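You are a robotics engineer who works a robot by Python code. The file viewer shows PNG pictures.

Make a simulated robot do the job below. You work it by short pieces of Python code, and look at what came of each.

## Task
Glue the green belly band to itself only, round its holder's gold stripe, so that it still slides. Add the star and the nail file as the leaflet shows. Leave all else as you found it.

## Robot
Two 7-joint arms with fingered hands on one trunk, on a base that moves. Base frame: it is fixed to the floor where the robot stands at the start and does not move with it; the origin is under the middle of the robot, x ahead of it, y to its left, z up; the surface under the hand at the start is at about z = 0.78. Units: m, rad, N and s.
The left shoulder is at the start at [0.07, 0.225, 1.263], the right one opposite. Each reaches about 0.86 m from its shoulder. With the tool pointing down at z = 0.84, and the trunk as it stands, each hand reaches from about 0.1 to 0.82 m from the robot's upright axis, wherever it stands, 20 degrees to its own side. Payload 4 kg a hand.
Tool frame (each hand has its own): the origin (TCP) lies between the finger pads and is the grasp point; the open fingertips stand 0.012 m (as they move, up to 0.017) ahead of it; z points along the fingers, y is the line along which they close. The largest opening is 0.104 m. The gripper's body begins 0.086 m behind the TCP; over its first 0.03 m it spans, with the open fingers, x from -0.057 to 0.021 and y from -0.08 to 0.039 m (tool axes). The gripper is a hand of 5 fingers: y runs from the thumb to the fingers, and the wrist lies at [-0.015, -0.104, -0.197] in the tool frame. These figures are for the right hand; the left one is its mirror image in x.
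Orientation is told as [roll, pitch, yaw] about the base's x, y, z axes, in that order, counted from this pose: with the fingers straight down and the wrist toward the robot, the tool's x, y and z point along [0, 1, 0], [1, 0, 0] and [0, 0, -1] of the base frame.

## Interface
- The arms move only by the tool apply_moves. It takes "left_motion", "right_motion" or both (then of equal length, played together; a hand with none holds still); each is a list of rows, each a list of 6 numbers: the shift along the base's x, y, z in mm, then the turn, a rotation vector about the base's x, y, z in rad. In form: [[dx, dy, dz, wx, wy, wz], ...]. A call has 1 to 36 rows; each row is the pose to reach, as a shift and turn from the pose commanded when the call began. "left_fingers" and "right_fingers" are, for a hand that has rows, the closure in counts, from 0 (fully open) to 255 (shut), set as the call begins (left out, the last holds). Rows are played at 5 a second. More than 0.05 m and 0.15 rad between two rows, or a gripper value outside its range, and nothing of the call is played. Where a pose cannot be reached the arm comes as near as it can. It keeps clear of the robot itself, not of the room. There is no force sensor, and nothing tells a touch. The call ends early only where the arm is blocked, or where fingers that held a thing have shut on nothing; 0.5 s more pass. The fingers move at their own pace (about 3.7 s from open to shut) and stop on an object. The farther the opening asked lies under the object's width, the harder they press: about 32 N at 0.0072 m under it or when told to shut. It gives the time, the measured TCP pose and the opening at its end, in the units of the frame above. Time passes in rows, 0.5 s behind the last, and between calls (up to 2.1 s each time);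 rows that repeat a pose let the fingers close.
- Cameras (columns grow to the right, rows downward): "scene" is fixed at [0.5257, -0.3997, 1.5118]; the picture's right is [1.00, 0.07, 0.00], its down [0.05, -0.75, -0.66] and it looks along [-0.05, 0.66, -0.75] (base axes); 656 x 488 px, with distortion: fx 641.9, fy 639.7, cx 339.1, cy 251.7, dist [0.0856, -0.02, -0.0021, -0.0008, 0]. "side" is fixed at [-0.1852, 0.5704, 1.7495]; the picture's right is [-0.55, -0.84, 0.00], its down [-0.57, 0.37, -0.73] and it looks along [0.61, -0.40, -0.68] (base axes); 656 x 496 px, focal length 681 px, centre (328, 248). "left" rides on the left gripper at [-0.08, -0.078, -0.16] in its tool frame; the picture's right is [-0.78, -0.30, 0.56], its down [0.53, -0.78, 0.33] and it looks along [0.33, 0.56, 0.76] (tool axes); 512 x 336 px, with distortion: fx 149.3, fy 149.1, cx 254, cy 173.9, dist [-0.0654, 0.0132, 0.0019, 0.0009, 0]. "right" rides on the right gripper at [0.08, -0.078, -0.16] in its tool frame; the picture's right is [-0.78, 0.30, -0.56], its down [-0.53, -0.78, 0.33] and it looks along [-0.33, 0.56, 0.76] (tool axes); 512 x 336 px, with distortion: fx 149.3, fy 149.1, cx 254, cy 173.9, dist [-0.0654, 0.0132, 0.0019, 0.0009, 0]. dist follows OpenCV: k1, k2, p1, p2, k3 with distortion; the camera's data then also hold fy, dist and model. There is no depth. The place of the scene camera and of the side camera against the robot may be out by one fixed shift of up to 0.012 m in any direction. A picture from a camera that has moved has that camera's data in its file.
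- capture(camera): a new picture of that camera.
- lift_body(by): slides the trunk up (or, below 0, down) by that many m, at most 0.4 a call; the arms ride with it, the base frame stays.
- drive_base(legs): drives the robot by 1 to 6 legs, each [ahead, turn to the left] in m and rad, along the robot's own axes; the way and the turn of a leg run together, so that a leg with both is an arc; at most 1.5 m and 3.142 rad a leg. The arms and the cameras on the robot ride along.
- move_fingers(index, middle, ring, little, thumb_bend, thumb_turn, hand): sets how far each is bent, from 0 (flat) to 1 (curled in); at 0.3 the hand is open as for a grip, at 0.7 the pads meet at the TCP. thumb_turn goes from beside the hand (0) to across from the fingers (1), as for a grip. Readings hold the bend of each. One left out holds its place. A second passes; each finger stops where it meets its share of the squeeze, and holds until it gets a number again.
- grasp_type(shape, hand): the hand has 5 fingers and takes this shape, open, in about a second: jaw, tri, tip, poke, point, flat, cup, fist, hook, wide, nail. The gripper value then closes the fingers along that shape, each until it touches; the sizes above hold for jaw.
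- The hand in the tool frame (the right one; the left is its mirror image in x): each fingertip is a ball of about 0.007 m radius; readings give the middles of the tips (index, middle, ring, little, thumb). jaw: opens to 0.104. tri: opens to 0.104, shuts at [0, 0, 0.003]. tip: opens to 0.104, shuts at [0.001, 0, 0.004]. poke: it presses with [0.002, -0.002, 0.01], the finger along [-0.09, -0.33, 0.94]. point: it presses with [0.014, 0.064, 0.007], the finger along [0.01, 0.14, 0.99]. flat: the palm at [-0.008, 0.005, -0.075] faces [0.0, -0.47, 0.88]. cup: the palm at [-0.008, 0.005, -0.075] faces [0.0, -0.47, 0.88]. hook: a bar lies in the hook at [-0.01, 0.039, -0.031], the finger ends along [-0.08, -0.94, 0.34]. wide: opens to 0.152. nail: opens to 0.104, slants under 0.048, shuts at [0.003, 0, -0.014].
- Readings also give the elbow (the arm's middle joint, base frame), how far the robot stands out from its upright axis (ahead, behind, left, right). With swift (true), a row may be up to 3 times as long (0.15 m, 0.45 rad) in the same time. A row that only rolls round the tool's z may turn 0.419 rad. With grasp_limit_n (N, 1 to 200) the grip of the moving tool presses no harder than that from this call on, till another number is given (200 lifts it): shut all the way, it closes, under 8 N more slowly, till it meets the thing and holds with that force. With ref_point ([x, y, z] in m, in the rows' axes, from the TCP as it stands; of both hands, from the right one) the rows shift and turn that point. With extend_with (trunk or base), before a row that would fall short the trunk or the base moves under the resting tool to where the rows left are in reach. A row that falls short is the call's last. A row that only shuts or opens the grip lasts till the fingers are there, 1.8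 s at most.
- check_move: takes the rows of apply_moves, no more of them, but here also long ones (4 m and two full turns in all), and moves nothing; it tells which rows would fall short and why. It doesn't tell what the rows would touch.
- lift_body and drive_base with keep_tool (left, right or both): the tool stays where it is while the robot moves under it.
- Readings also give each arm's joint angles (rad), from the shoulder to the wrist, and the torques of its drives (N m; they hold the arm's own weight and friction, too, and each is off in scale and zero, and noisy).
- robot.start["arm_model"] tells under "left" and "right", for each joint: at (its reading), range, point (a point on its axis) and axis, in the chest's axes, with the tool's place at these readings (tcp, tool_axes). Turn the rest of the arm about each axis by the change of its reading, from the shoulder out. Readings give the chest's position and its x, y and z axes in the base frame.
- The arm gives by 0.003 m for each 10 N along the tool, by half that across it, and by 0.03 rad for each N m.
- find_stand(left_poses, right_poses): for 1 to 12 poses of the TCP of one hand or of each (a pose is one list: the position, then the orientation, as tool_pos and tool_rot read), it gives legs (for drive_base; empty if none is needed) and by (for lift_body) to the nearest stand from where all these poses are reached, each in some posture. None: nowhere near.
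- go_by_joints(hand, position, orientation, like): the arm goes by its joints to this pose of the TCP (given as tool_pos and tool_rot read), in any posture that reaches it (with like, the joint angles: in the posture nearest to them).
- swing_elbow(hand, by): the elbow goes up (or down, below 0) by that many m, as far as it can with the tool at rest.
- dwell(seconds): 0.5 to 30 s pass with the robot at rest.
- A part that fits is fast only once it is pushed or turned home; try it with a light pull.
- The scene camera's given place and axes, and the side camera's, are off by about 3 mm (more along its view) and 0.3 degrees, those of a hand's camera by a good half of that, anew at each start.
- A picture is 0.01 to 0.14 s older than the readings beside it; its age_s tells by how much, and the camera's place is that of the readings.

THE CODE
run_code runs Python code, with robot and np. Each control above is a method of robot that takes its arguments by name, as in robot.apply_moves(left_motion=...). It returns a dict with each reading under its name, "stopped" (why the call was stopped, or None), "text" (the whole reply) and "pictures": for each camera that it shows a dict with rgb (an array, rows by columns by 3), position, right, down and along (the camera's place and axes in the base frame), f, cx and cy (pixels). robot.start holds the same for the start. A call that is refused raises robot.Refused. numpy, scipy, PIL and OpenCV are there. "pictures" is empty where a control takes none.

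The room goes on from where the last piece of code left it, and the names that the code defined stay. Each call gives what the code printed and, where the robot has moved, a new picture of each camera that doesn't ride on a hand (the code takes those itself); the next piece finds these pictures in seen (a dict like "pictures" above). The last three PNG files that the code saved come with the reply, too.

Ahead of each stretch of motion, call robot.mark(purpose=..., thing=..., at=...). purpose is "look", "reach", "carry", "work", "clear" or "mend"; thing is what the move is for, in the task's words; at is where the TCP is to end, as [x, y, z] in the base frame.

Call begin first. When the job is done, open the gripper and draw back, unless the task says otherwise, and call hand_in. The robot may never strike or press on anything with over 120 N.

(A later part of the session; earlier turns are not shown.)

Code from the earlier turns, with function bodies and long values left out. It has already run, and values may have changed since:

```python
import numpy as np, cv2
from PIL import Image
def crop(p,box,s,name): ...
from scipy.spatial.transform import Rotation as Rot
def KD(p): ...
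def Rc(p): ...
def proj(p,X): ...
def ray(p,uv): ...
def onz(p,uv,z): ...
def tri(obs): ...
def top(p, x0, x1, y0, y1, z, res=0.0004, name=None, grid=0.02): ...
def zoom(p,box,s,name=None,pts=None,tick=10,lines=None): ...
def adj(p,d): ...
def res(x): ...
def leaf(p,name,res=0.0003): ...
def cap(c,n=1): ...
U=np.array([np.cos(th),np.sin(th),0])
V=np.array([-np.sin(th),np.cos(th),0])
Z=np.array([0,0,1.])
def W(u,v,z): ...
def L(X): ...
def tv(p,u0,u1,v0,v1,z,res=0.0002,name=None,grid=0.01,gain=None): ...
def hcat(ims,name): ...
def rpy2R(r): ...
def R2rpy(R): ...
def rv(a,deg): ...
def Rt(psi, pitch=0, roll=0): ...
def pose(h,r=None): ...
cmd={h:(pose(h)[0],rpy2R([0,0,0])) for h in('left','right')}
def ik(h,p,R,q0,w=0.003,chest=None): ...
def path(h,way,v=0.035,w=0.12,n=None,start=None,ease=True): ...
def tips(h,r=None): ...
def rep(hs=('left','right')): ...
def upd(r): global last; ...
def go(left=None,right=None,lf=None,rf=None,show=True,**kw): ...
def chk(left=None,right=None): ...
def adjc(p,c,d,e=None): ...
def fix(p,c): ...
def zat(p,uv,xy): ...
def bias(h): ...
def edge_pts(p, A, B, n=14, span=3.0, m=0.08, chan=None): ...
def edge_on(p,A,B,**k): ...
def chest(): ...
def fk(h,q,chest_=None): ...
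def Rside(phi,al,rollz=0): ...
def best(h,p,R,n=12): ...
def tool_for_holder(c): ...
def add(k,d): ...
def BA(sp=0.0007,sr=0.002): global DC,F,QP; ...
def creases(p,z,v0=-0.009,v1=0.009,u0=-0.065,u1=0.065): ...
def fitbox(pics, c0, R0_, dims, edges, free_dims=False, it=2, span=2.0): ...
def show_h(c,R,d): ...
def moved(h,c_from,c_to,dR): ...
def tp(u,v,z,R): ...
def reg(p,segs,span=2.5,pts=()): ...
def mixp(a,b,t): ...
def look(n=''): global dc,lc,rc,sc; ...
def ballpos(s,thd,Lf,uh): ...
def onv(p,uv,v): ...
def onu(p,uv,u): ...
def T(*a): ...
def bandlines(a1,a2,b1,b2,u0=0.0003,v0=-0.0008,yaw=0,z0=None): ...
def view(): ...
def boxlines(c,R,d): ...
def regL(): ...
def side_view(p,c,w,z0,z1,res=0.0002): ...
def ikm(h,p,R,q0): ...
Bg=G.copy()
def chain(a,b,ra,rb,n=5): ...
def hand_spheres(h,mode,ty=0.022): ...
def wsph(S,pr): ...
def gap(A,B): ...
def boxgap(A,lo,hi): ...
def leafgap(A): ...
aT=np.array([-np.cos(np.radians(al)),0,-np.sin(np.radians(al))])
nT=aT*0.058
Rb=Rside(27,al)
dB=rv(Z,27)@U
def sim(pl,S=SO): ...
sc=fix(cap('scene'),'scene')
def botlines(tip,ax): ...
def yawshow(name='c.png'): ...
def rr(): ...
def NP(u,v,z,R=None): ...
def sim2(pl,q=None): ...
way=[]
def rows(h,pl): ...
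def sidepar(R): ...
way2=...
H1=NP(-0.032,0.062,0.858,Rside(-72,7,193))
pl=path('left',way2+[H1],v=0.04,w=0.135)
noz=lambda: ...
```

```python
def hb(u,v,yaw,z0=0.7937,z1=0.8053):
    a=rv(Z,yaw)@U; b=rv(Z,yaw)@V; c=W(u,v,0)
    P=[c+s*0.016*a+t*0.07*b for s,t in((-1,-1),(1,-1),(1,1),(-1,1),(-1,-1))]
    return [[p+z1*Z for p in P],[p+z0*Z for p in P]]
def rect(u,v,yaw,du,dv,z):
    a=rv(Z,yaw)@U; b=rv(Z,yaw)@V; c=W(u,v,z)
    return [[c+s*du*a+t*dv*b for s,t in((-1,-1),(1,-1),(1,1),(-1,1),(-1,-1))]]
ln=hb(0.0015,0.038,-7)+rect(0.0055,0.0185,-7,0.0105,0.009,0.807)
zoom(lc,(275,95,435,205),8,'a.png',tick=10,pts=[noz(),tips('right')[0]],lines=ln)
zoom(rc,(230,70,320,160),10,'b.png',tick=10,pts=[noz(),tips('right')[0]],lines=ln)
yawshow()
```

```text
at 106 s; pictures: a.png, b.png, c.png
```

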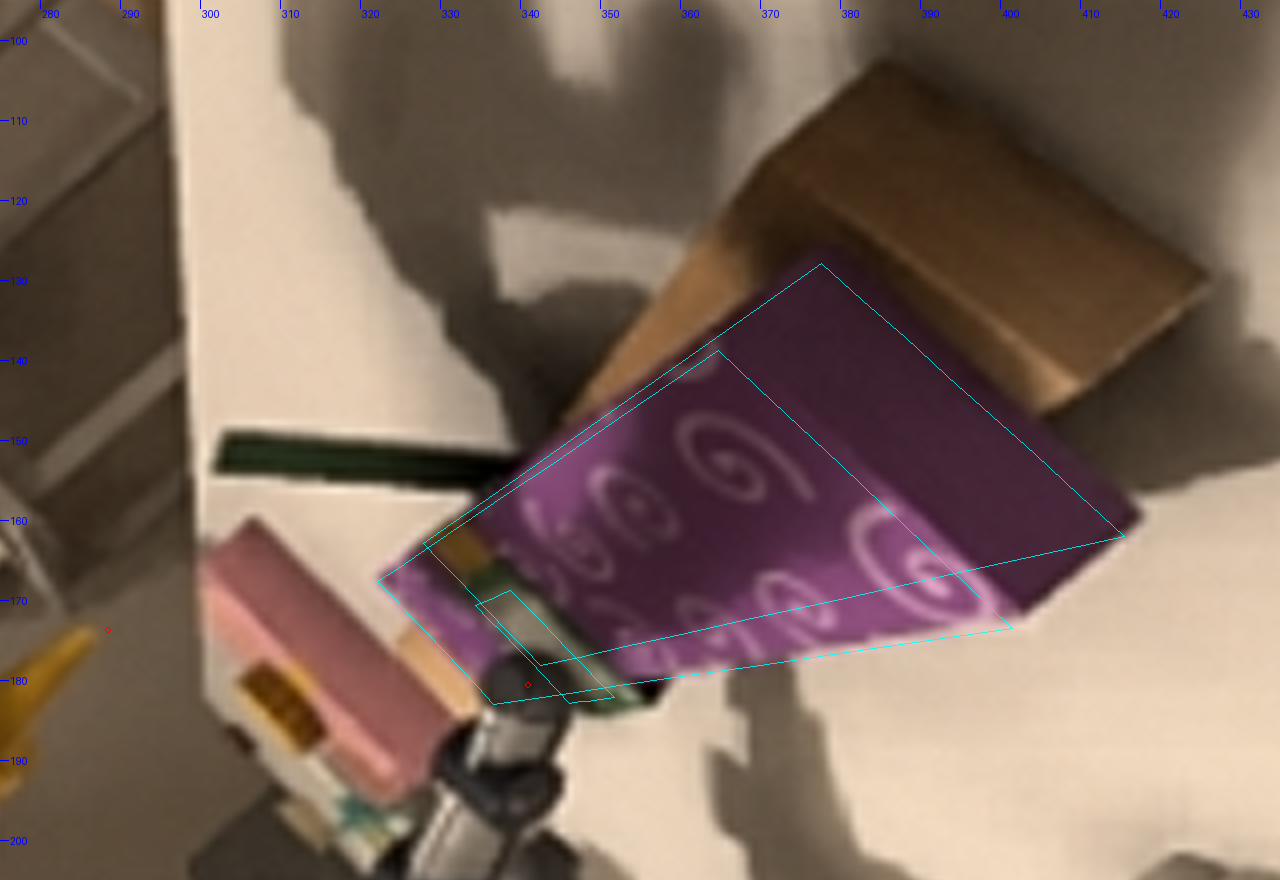

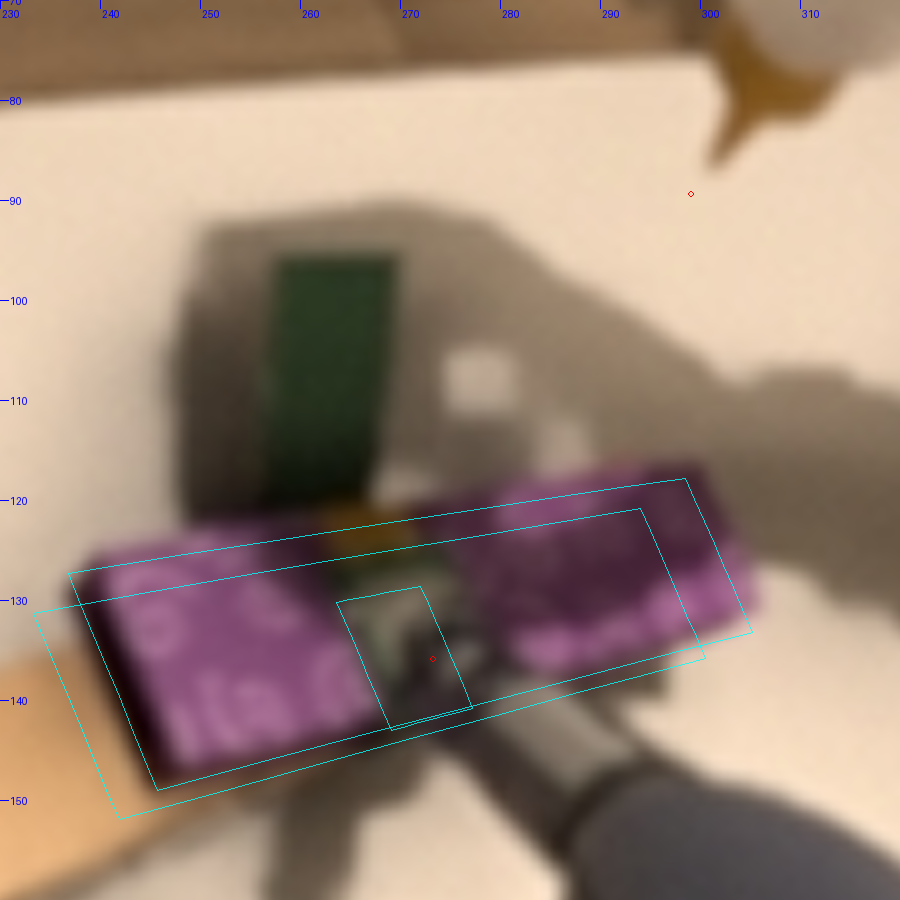

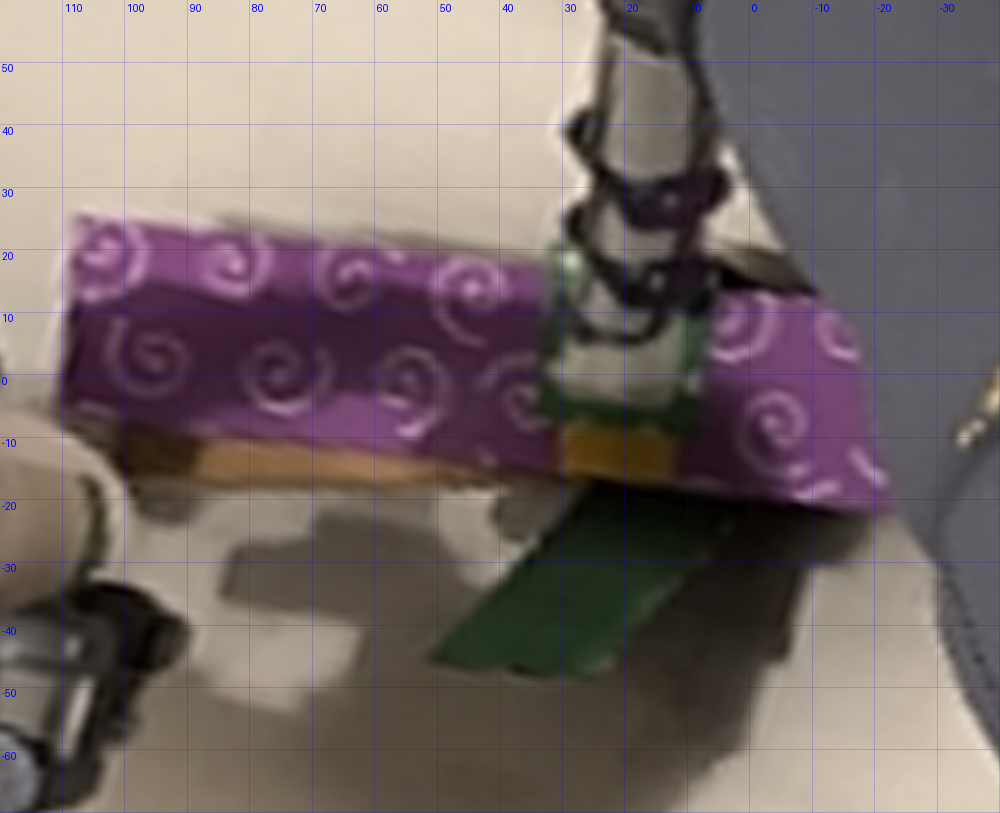

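```python
X=T((lc,(286.8,173.6)),(rc,(300.8,87.2)))
p_,R_=pose('left'); print(R_.T@(X-p_),nT)
nT0=nT.copy(); nT=R_.T@(X-p_)
pl=path('left',[NP(-0.012,0.033,0.84),NP(-0.001,0.021,0.816)],v=0.015)
sim2(pl)
go(left=pl); rr(); print(L(noz())*1000)
def v2():
    look()
    ln=rect(0.0055,0.021,-7,0.0105,0.009,0.807)
    zoom(lc,(255,135,335,205),13,'a.png',tick=10,pts=[noz()])
    zoom(rc,(245,100,305,155),16,'b.png',tick=10,pts=[noz()])
    zoom(sc,(275,255,345,320),13,'c.png',tick=10,pts=[noz()])
v2()
```

```text
[-33.1  63.7 859.4] [array([-0.6, -0.1]), array([-0.1,  0.5])]
[-0.0537 -0.     -0.0212] [-0.0552  0.     -0.0179]
[-32.  62. 859.] axz -0.88 [ 1.25  0.56 -2.07  1.51  0.04  0.82 -0.81] 0.0 R 84.2 68.6 [61.0, 95.5, 81.4, 55.2, 39.1] 223.8
[-27.  54. 856.] axz -0.88 [ 1.25  0.53 -2.07  1.47  0.04  0.84 -0.8 ] 0.0 R 75.2 59.7 [57.8, 96.2, 83.6, 51.3, 33.8] 216.3
[-19.  42. 848.] axz -0.88 [ 1.23  0.47 -2.07  1.4   0.04  0.87 -0.8 ] 0.0 R 59.5 45.2 [50.4, 97.6, 80.2, 43.5, 27.8] 203.3
[-12.  32. 839.] axz -0.88 [ 1.22  0.42 -2.06  1.32  0.04  0.91 -0.8 ] 0.0 R 45.2 31.5 [41.4, 98.9, 76.3, 34.6, 24.1] 190.2
[ -5.  25. 828.] axz -0.88 [ 1.19  0.38 -2.06  1.24  0.04  0.94 -0.8 ] 0.0 R 32.1 17.1 [29.6, 99.8, 72.5, 22.8, 22.5] 179.0
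[ -2.  22. 819.] axz -0.88 [ 1.17  0.35 -2.06  1.19  0.05  0.96 -0.81] 0.0 R 22.6 8.1 [21.1, 100.0, 69.7, 14.2, 20.2] 171.9
[ -1.  21. 816.] axz -0.88 [ 1.16  0.34 -2.06  1.17  0.05  0.96 -0.81] 0.0 R 19.5 5.2 [18.1, 100.0, 68.7, 11.3, 17.3] 169.5
t 108.0 stopped None chest [0.0011, 0.0007, 1.2648]
left uvz [ -5.6  -8.6 865.4] err mm [ 0. -0.  0.] rot err [-0.002 -0.002 -0.002] w 0.0242 tri [0.62, 0.6, 1.0, 1.0, 0.61, 1.0]
  q [1.173, 0.34, -2.068, 1.171, 0.061, 0.97, -0.815] tau [14.84, -0.65, 5.22, 0.99, 0.74, 0.86, -0.06] elbow [0.2191, 0.4248, 1.1303]
  tips [[-0.0091, 0.0183, 0.0044], [0.0094, 0.0192, 0.0035], [0.0249, -0.0052, -0.064], [0.0374, -0.0061, -0.0697], [0.0001, -0.0198, 0.003]]
108.0 ball [  7.4  17.6 813.3] [0.0136, 0.0997, -0.0288] tcp [ 72.1 -63.3 798.4] [12.29, 0.83, 5.59, 2.7, 0.55, -0.05, -0.03]
[ -0.8333  20.8651 815.9736]
at 108 s; pictures: scene, side, a.png, b.png, c.png
```

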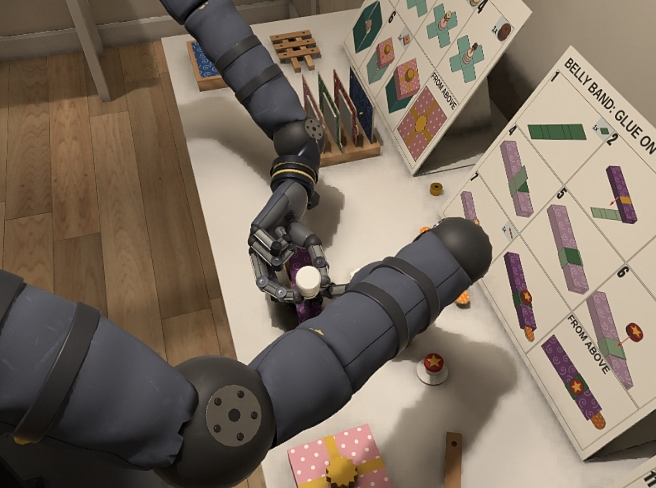

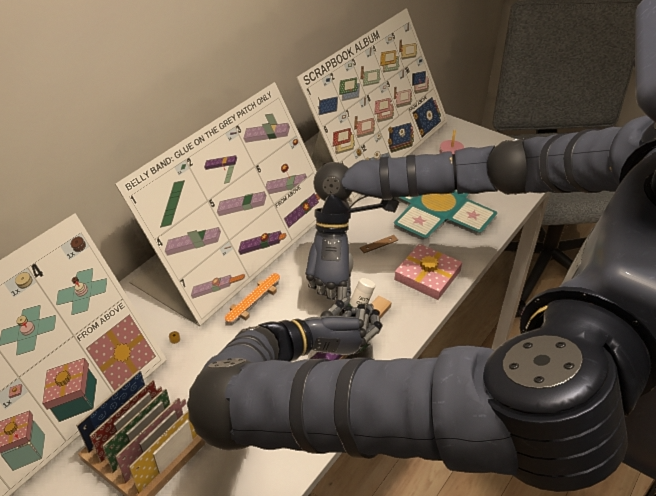

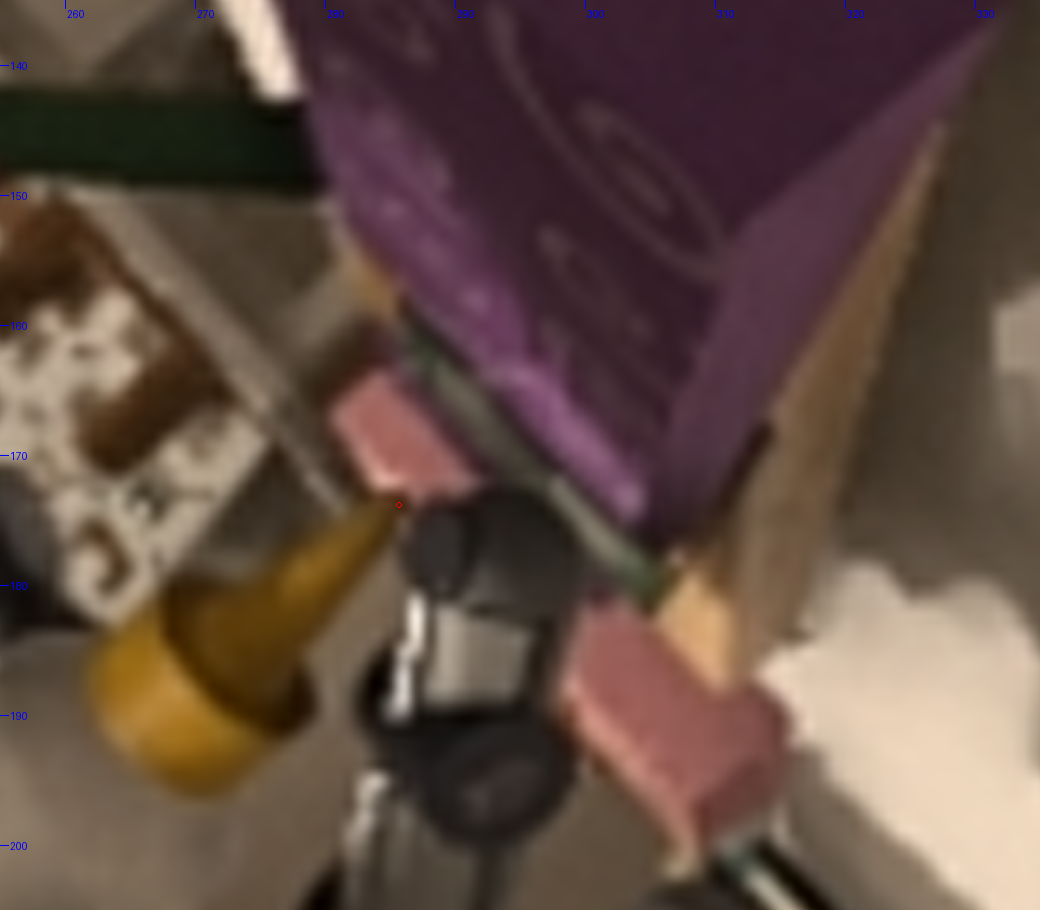

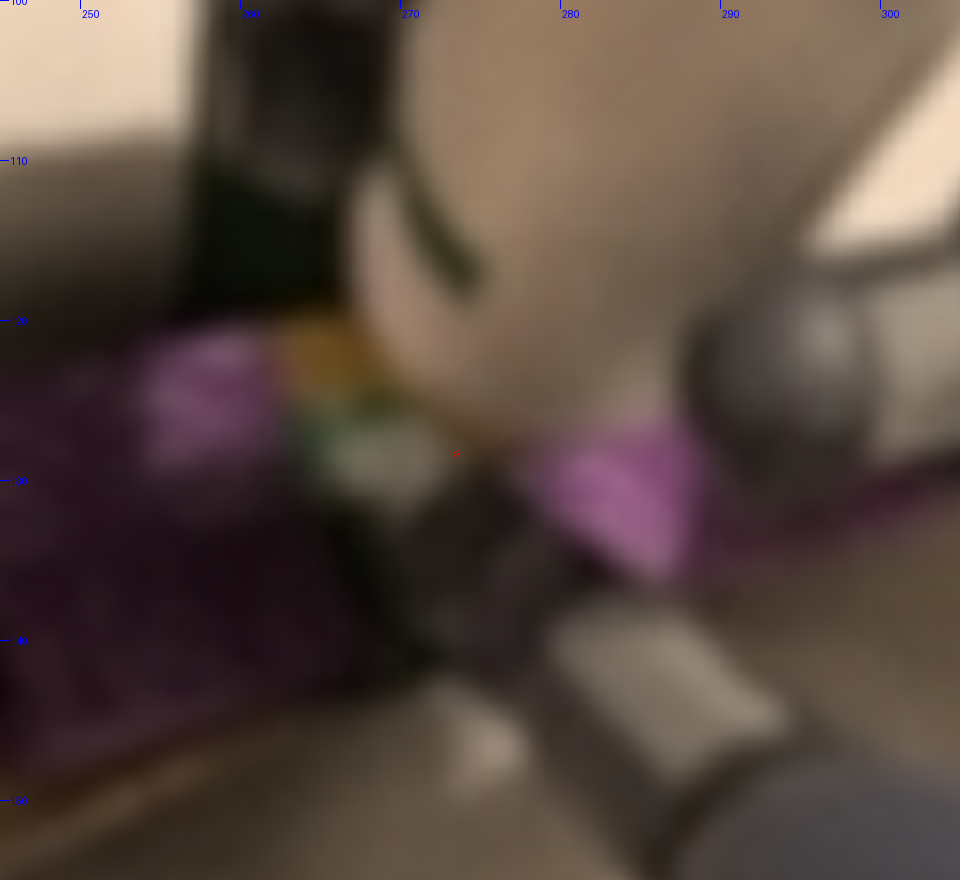

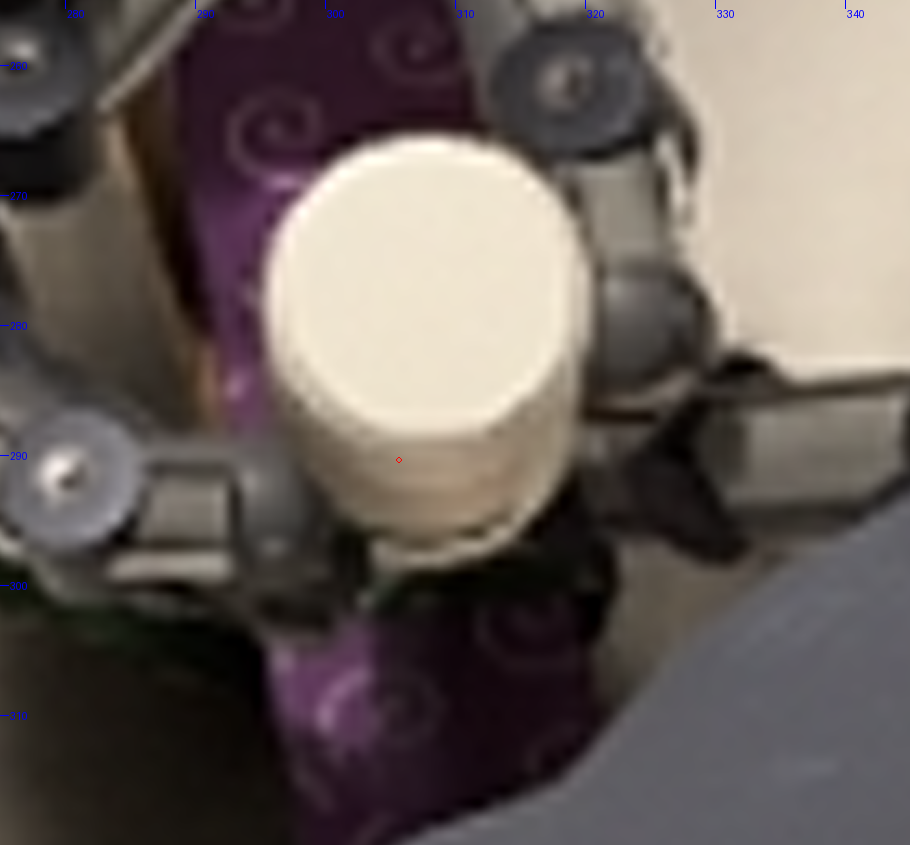

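```python
for P in [(-2.5,22,807),(-2.5,22,806),(-5,21,807),(0,12,807),(0,30,807)]: print(P,proj(lc,W(*np.array(P)/1000)))
tg=NP(-0.002,0.022,0.807)
robot.mark(purpose='work',thing='glue on the grey patch of the green belly band',at=[float(x) for x in tg[0]])
go(left=path('left',[NP(-0.0025,0.022,0.812),tg],n=3,ease=False)); rr(); print(L(noz())*1000)
v2()
```

```text
(-2.5, 22, 807) [291.1063 166.8989]
(-2.5, 22, 806) [291.8407 166.2791]
(-5, 21, 807) [289.6497 165.5095]
(0, 12, 807) [293.5697 171.0178]
(0, 30, 807) [291.9089 166.417 ]
t 108.8 stopped None chest [0.0011, 0.0005, 1.2649]
left uvz [ -6.   -7.4 855.8] err mm [ 0.6  0.2 -0.6] rot err [-0.003 -0.    -0.002] w 0.0242 tri [0.62, 0.6, 1.0, 1.0, 0.61, 1.0]
  q [1.152, 0.332, -2.066, 1.145, 0.056, 0.983, -0.827] tau [14.83, -0.42, 4.6, 0.95, 0.65, 0.76, -0.04] elbow [0.2174, 0.4233, 1.1246]
  tips [[-0.0091, 0.0183, 0.0044], [0.0094, 0.0192, 0.0035], [0.0249, -0.0052, -0.064], [0.0374, -0.0061, -0.0697], [0.0009, -0.0207, 0.0032]]
108.8 ball [  8.1  18.7 813.3] [0.0121, 0.1004, -0.0292] tcp [ 72.  -63.5 798.2] [12.5, 0.87, 6.05, 2.69, 0.61, -0.07, 0.01]
[ -1.3191  22.0623 806.3508]
at 109 s; pictures: scene, side, a.png, b.png, c.png
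```

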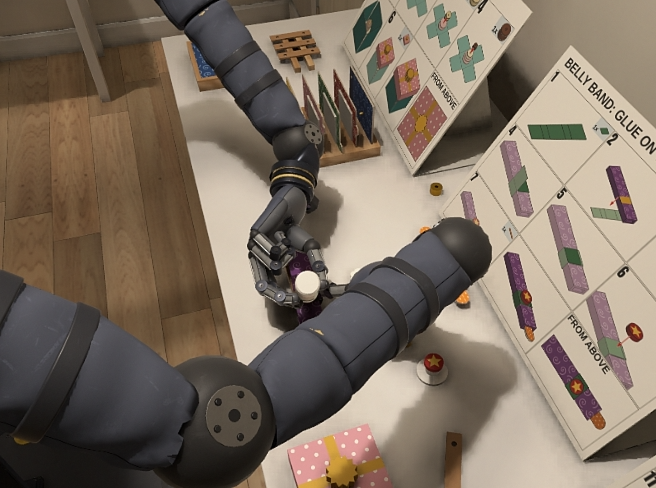

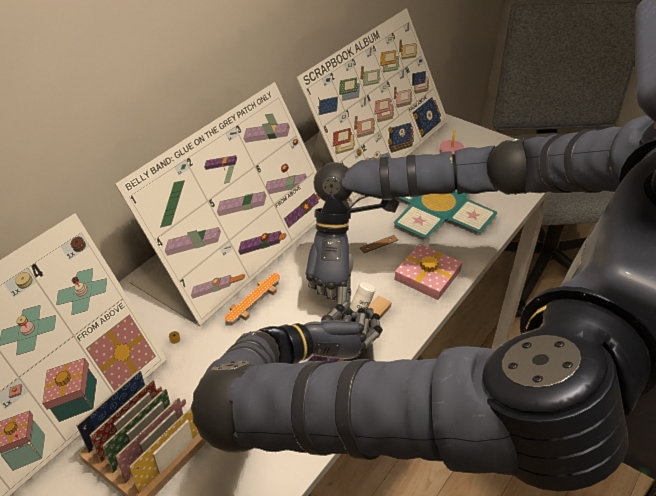

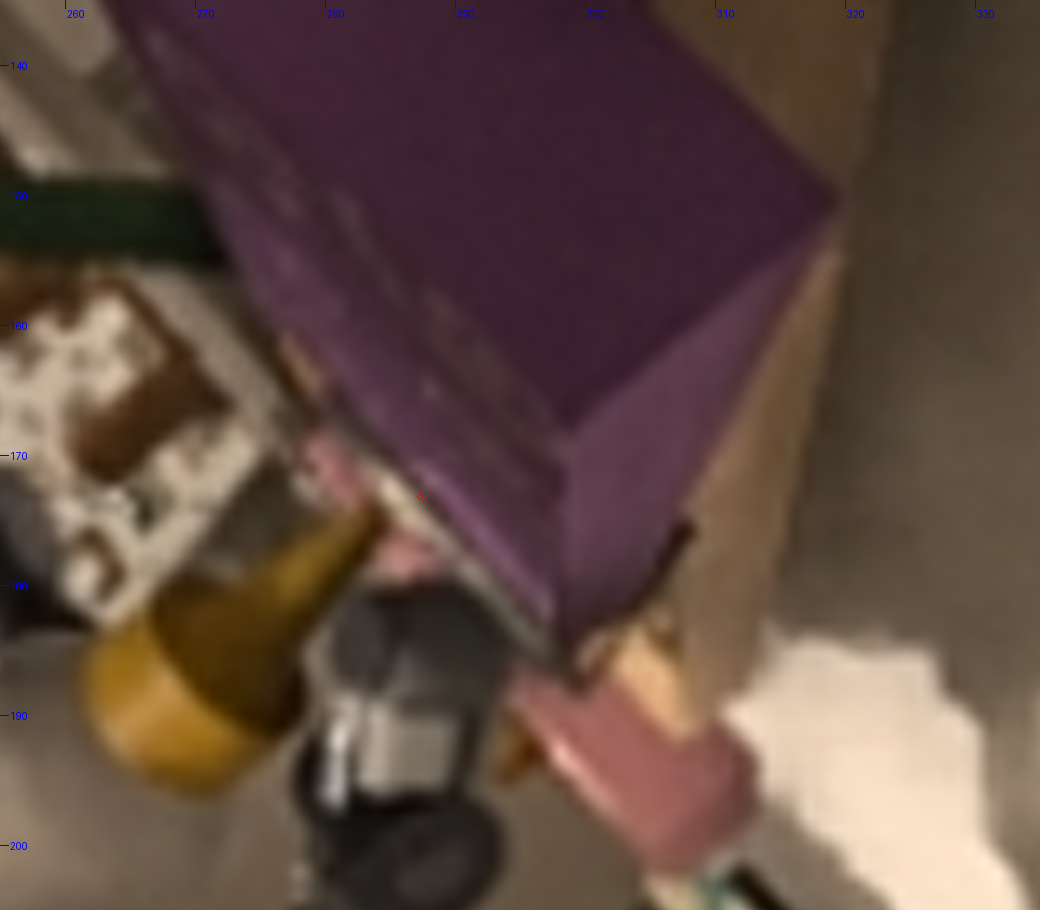

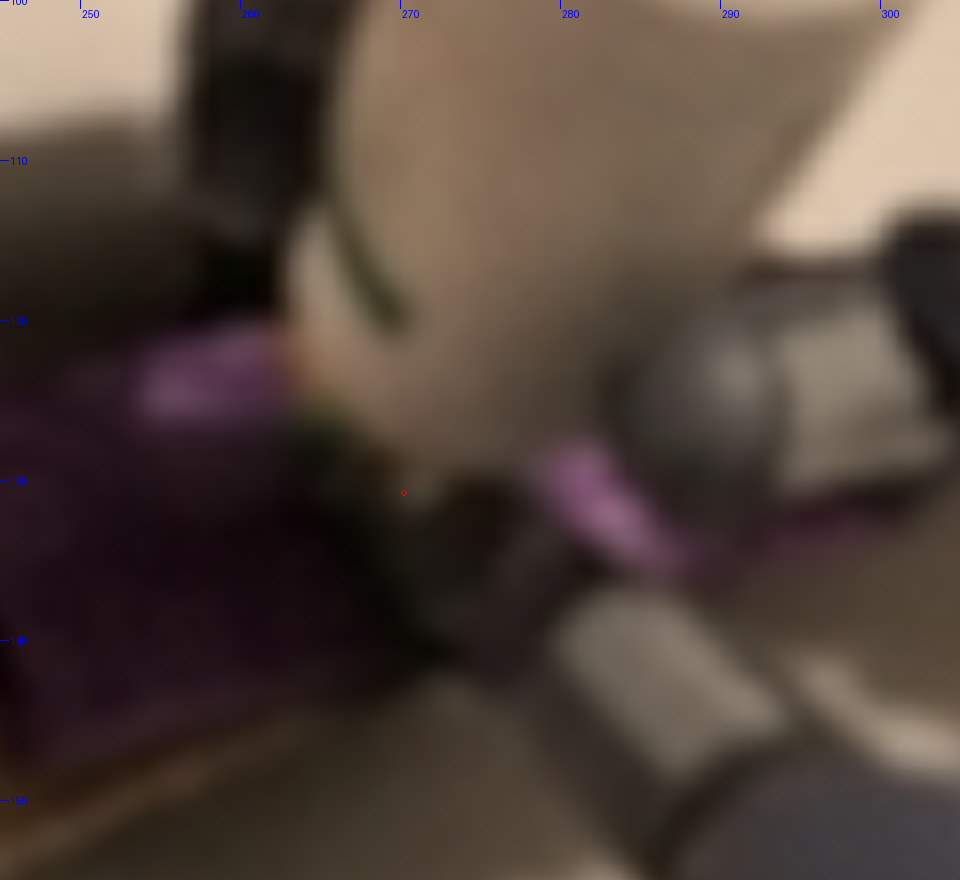

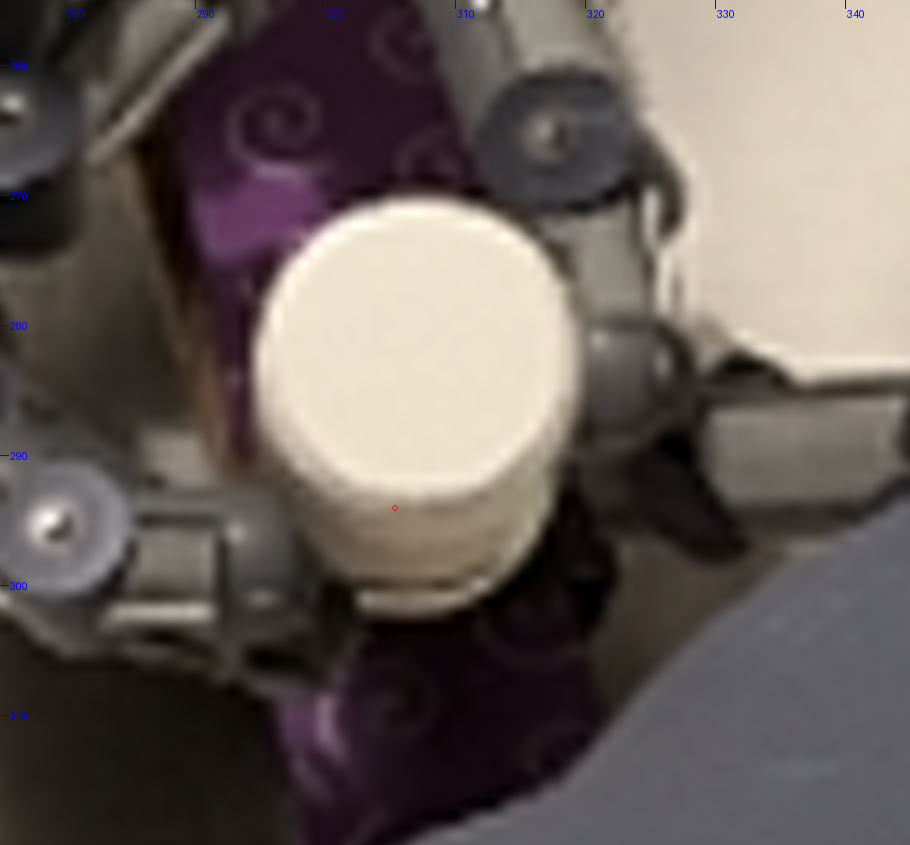

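```python
def avg(c,n=6):
    ps=[fix(cap(c),c) for i in range(n)]; p=dict(ps[-1]); p['rgb']=np.mean([q['rgb'] for q in ps],0).astype(np.uint8); return p
def gam(p,g=0.6):
    q=dict(p); q['rgb']=np.clip(255*(p['rgb']/255.)**g,0,255).astype(np.uint8); return q
l2=avg('left')
zoom(gam(l2),(268,155,305,192),26,'a.png',tick=5)
zoom(gam(lc),(268,155,305,192),26,'b.png',tick=5)
```

```text
at 109 s; pictures: a.png, b.png
```

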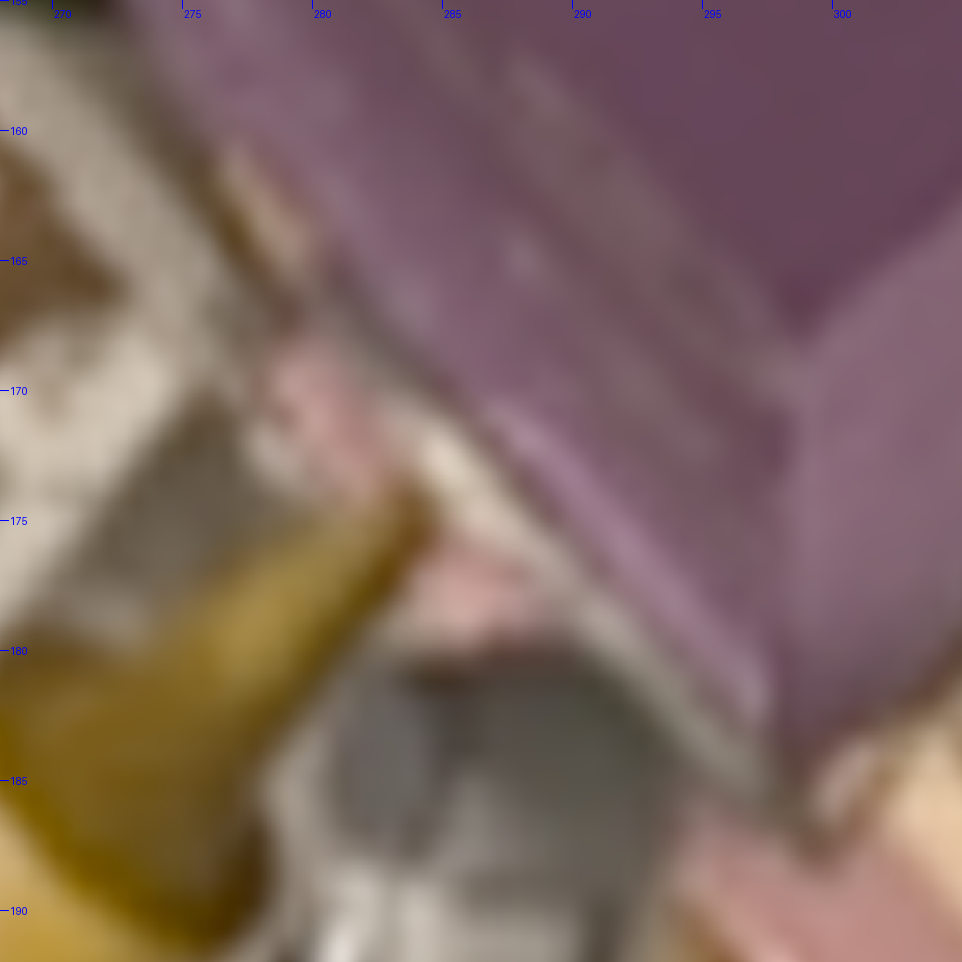

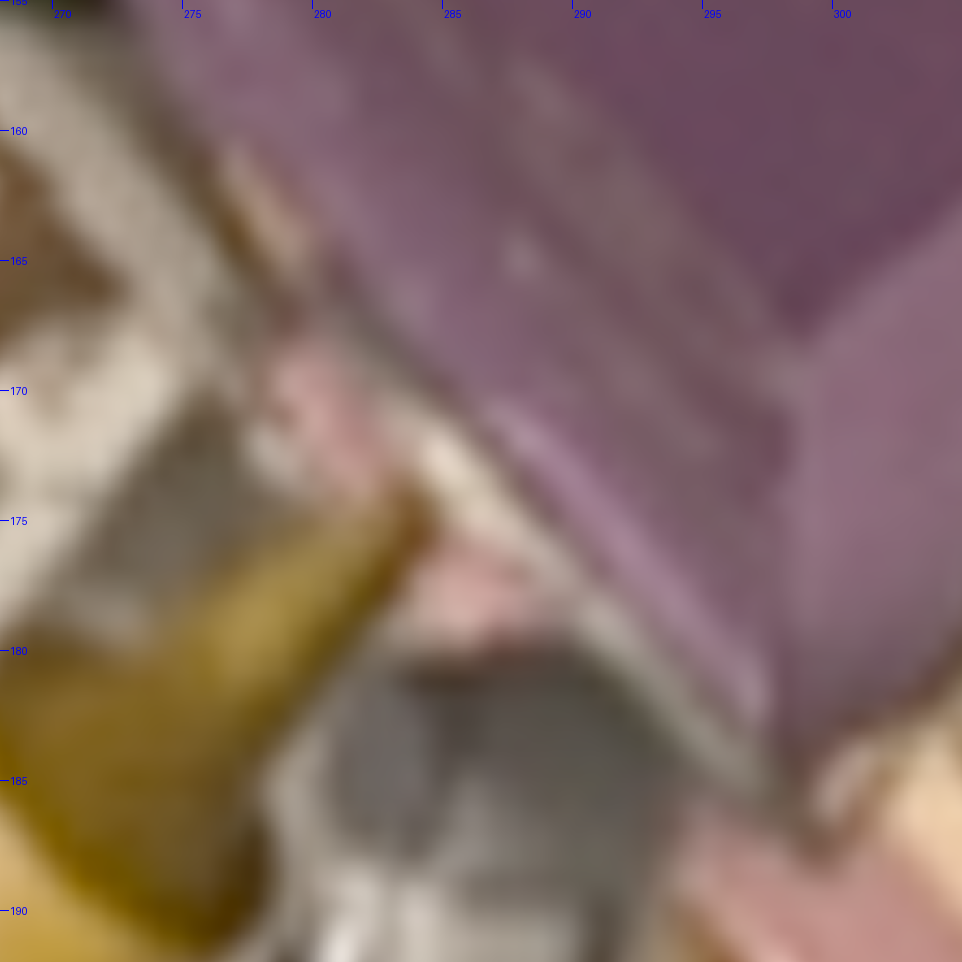

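```python
p_,R_=pose('left')
s2=avg('scene',3); d2=avg('side',3)
ims=[]
for n_ in (nT,nT0+np.array([0.0012,0,0])):
    tip=p_+R_@n_; ax=R_@aT
    ims.append(zoom(gam(s2,0.8),(285,262,330,312),14,None,tick=5,pts=[tip],lines=botlines(tip,ax)[1:3]+rect(0.0055,0.021,-7,0.0105,0.009,0.807)))
    print(L(tip)*1000)
hcat(ims,'a.png')
ims=[]
for n_ in (nT,nT0+np.array([0.0012,0,0])):
    tip=p_+R_@n_; ax=R_@aT
    ims.append(zoom(d2,(345,275,390,325),14,None,tick=5,pts=[tip],lines=botlines(tip,ax)[1:3]))
hcat(ims,'b.png')
```

```text
[ -1.3191  22.0623 806.3508]
[ -0.4813  18.95   805.7235]
at 109 s; pictures: a.png, b.png
```

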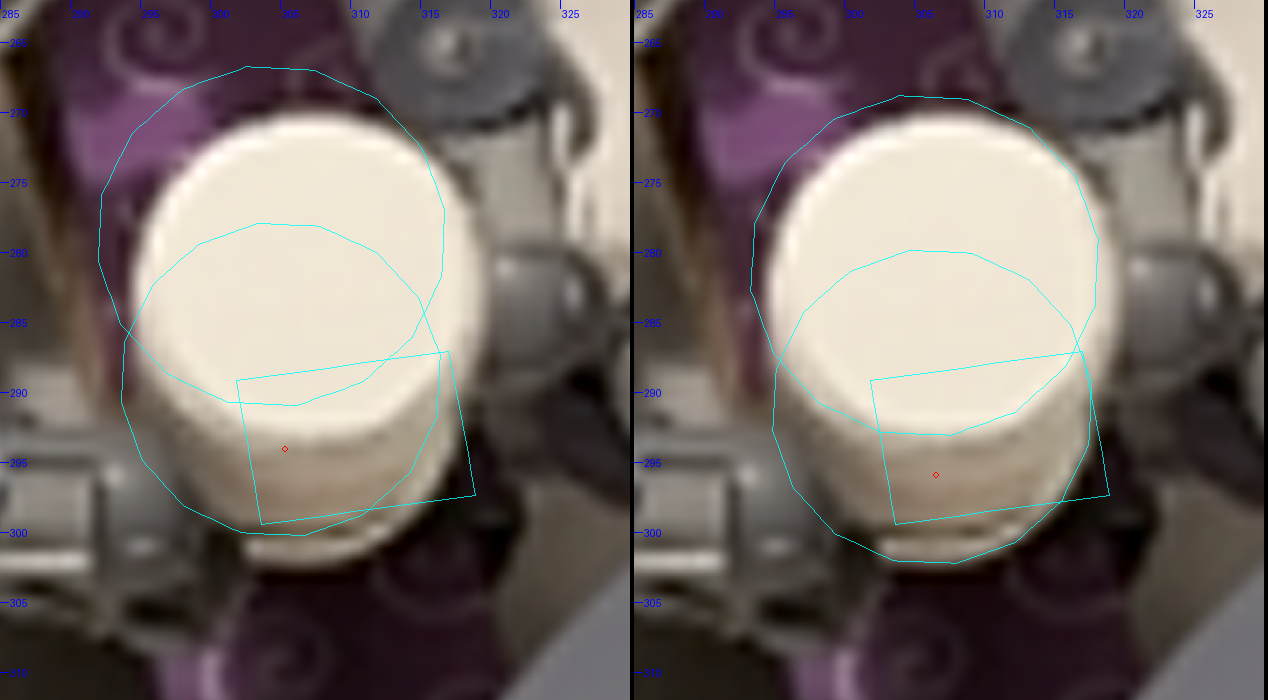

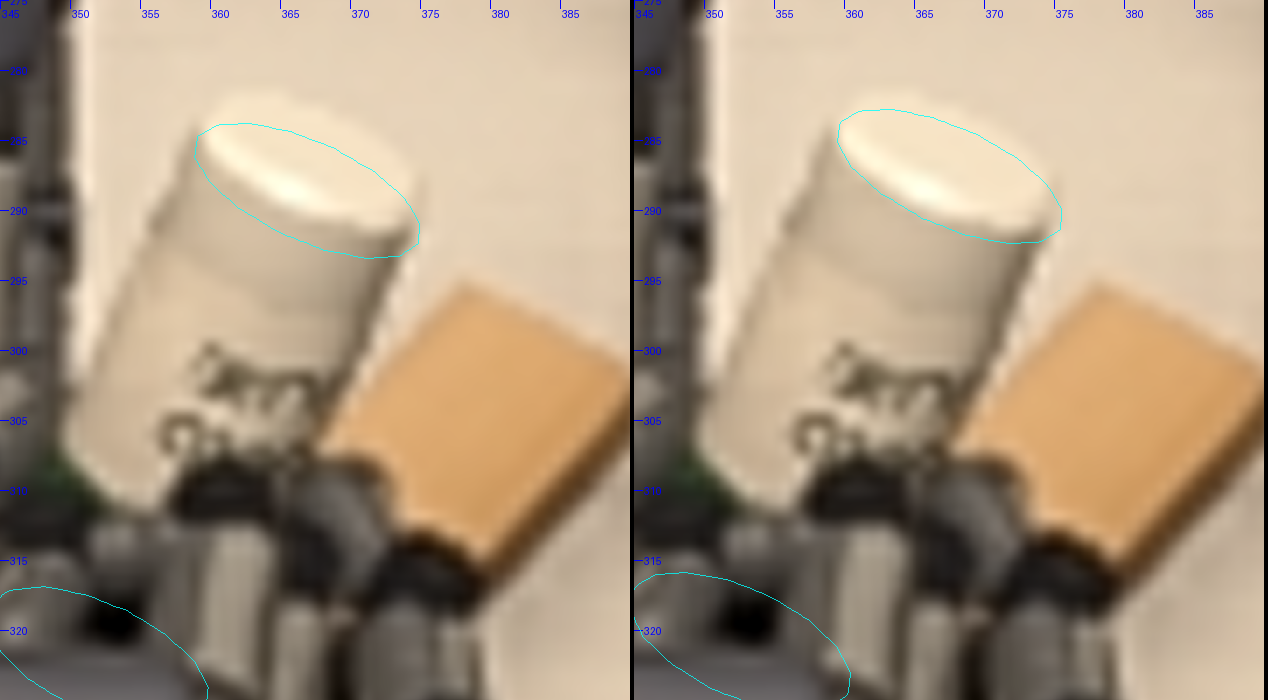

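```python
pl=[NP(-0.0017,0.024,0.8074),NP(-0.0014,0.026,0.8074),NP(-0.0012,0.028,0.8074),NP(-0.0015,0.028,0.811)]
pl+=path('left',[NP(-0.004,0.030,0.824),NP(-0.018,0.045,0.842)],start=pl[-1],n=4,ease=False)
go(left=pl); rr()
look()
l2=avg('left',3); r2=avg('right',3)
zoom(gam(l2,0.7),(295,140,360,200),15,'a.png',tick=10)
zoom(gam(r2,0.7),(245,105,300,155),17,'b.png',tick=10)
zoom(gam(sc,0.7),(280,270,335,320),17,'c.png',tick=10)
```

```text
t 110.8 stopped None chest [0.0008, 0.0009, 1.2648]
left uvz [-23.2  17.  890.6] err mm [-0.6  1.6 -0.8] rot err [ 0.001 -0.     0.   ] w 0.0243 tri [0.62, 0.6, 1.0, 1.0, 0.61, 1.0]
  q [1.229, 0.466, -2.072, 1.365, 0.033, 0.911, -0.801] tau [14.54, -0.17, 5.22, 1.2, 0.71, 0.88, -0.08] elbow [0.197, 0.4618, 1.154]
  tips [[-0.0091, 0.0183, 0.0044], [0.0094, 0.0192, 0.0035], [0.0249, -0.0052, -0.064], [0.0374, -0.0061, -0.0697], [-0.0003, -0.0198, 0.0021]]
110.8 ball [  8.2  19.2 813.5] [0.0121, 0.1004, -0.0292] tcp [ 71.9 -63.2 798.4] [12.53, 1.07, 5.84, 3.05, 0.62, -0.14, 0.01]
at 111 s; pictures: scene, side, a.png, b.png, c.png
```

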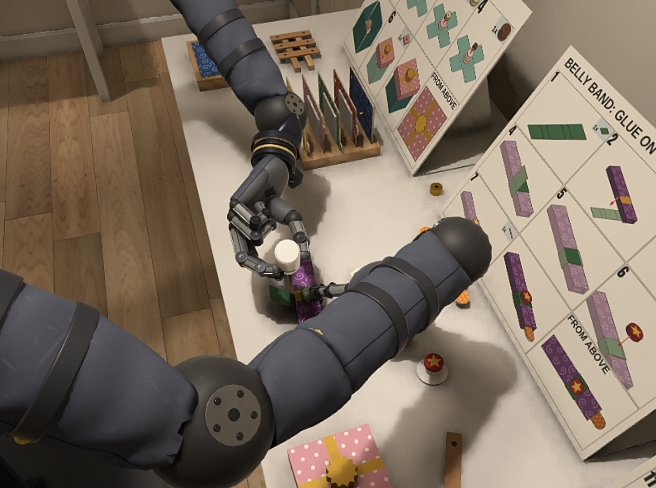

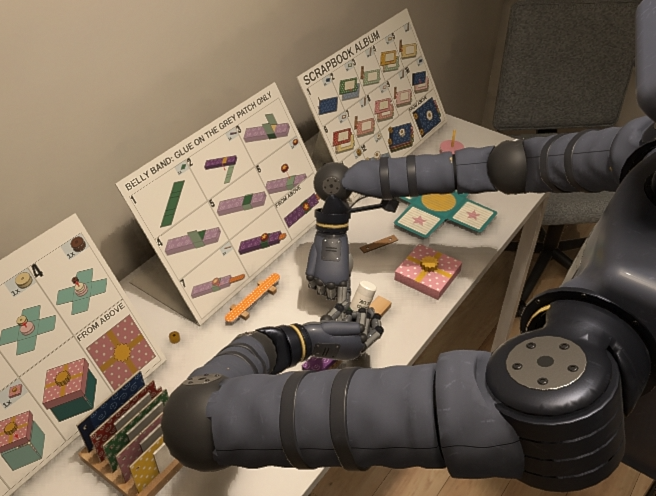

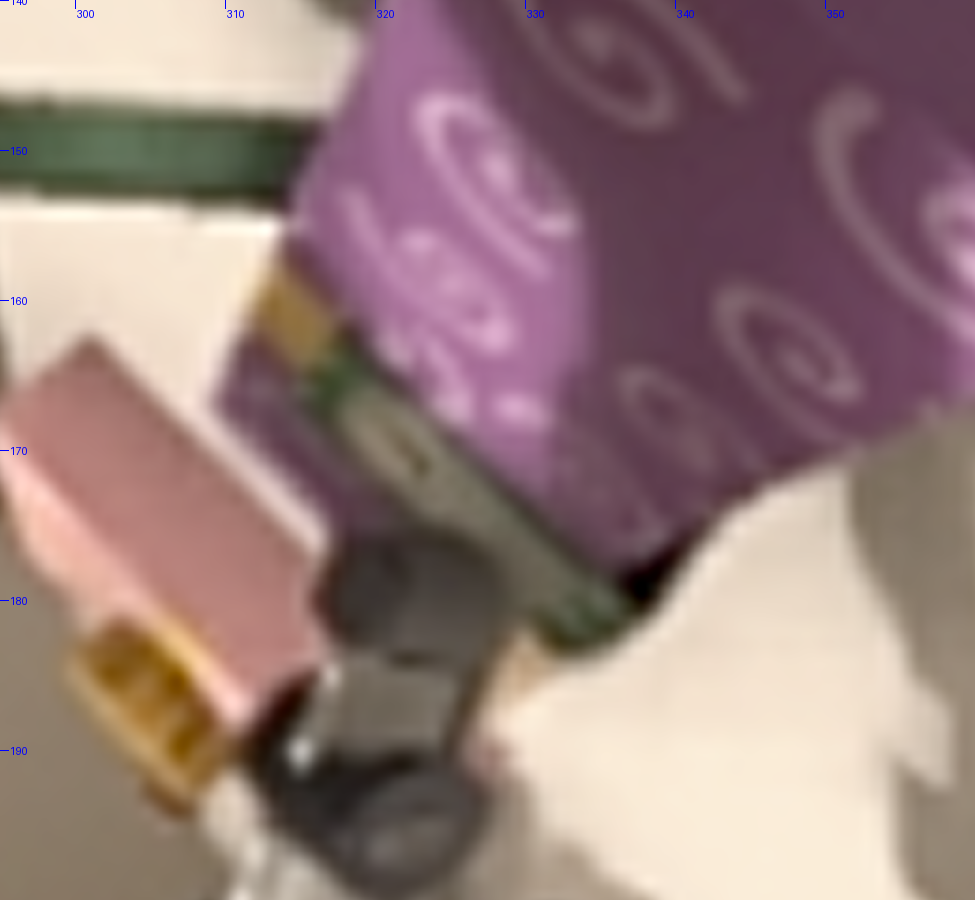

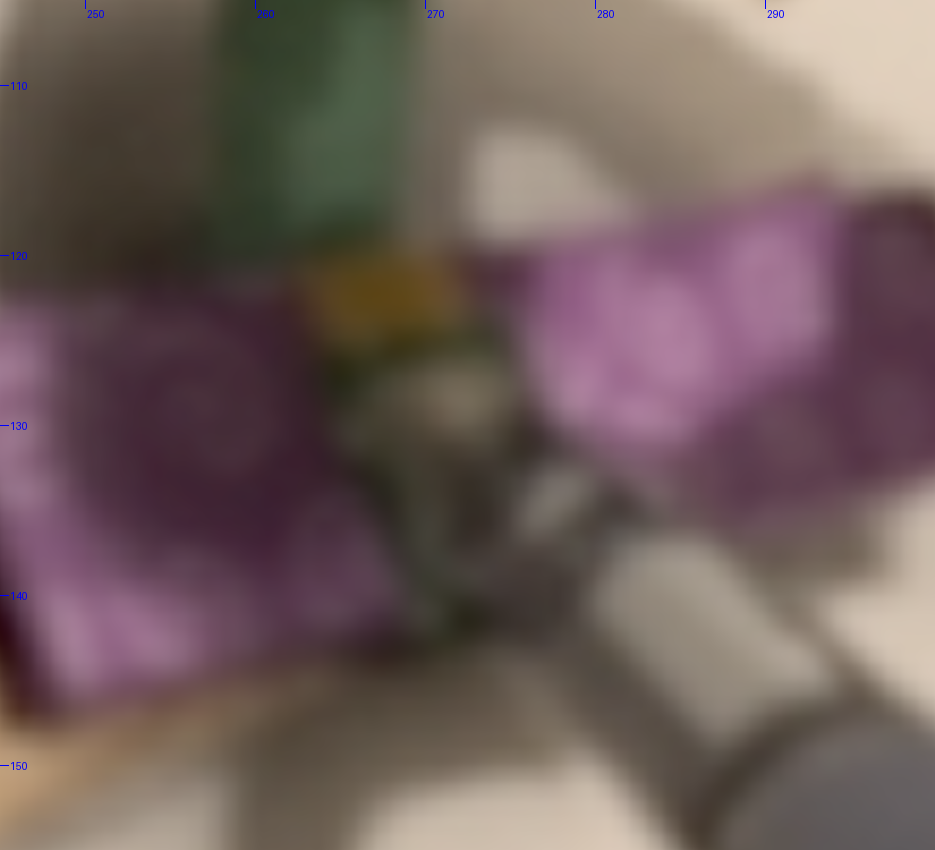

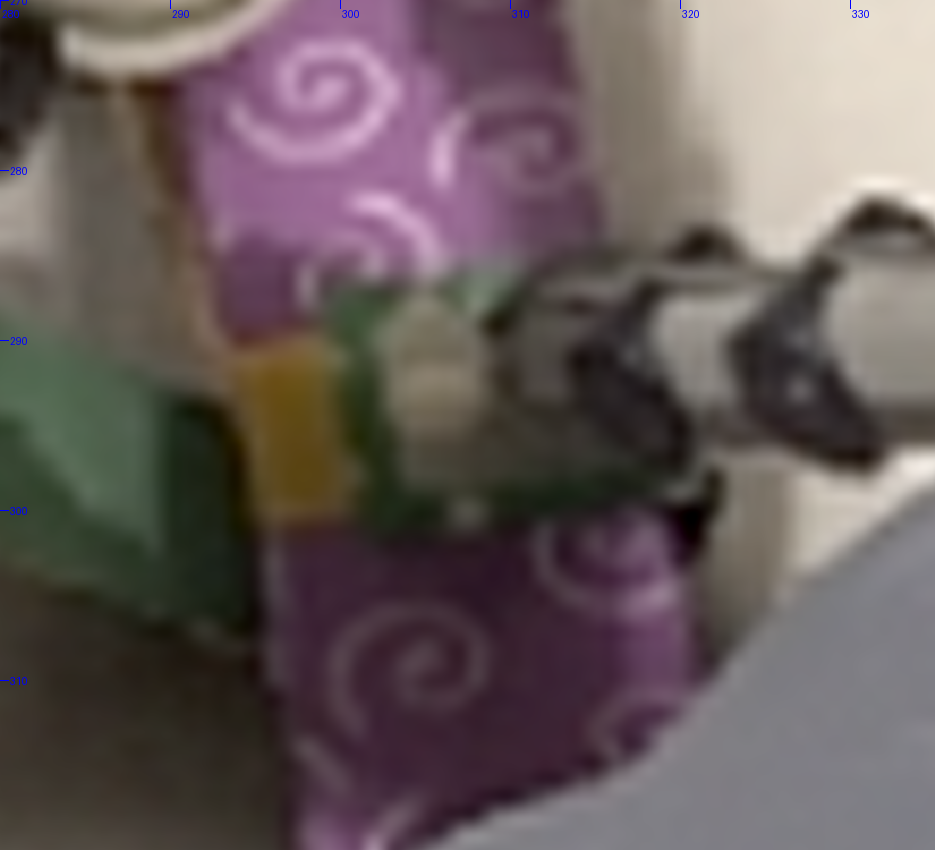

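```python
tglue=109.0
wayb=[NP(-0.03,0.062,0.872,Rside(-69,6,183))]+way2[::-1]+[(Bg+0.055*Z-0.015*dB,Rb),(Bg+0.018*Z-0.002*dB,Rb),(Bg+0.0005*Z,Rb)]
pl=path('left',wayb,v=0.04,w=0.14); print(len(pl)); sim2(pl[-8:],np.array([0.5,0.01,-0.9,1.2,2.25,1.9,0]))
r=chk(left=pl[:36])
```

```text
34
[ 102.  181. 1017.] axz 0.92 [ 0.5   0.23 -1.19  1.47  2.02  1.82 -0.27] 0.0 R 110.9 207.4 [108.6, 130.0, 76.9, 92.6, 74.4] 156.8
[ 107.  193. 1006.] axz 0.95 [ 0.49  0.17 -1.13  1.41  2.07  1.85 -0.23] 0.0 R 102.4 210.4 [110.7, 115.0, 65.3, 90.8, 72.1] 150.3
[109. 207. 992.] axz 0.98 [ 0.48  0.12 -1.06  1.35  2.12  1.89 -0.17] 0.0 R 94.3 214.0 [94.3, 98.1, 53.9, 88.9, 71.4] 143.9
[111. 221. 974.] axz 0.99 [ 0.48  0.07 -0.99  1.28  2.17  1.9  -0.11] 0.0 R 85.5 217.9 [75.0, 79.4, 45.1, 85.8, 69.9] 136.0
[114. 235. 953.] axz 1.00 [ 0.48  0.02 -0.92  1.19  2.22  1.9  -0.04] 0.0 R 74.1 222.5 [52.5, 59.7, 28.5, 75.7, 67.6] 125.0
[124. 244. 921.] axz 1.00 [ 0.5  -0.03 -0.88  1.03  2.25  1.84  0.06] 0.0 R 54.9 230.7 [20.9, 38.1, 14.8, 49.8, 48.0] 101.8
[128. 245. 899.] axz 1.00 [ 0.52 -0.06 -0.88  0.91  2.26  1.78  0.14] 0.0 R 37.9 234.0 [-1.9, 32.9, 12.6, 28.4, 30.9] 86.5
[129. 246. 891.] axz 1.00 [ 0.52 -0.07 -0.88  0.86  2.26  1.76  0.16] 0.0 R 32.3 234.6 [-9.5, 29.8, 12.4, 21.0, 25.4] 82.2
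every row is in reach
left fingertips at the last pose, as now bent (base frame): [[0.48, 0.401, 0.841], [0.475, 0.397, 0.824], [0.446, 0.329, 0.829], [0.441, 0.322, 0.819], [0.505, 0.372, 0.832]]
at 111 s; pictures: scene, side
```

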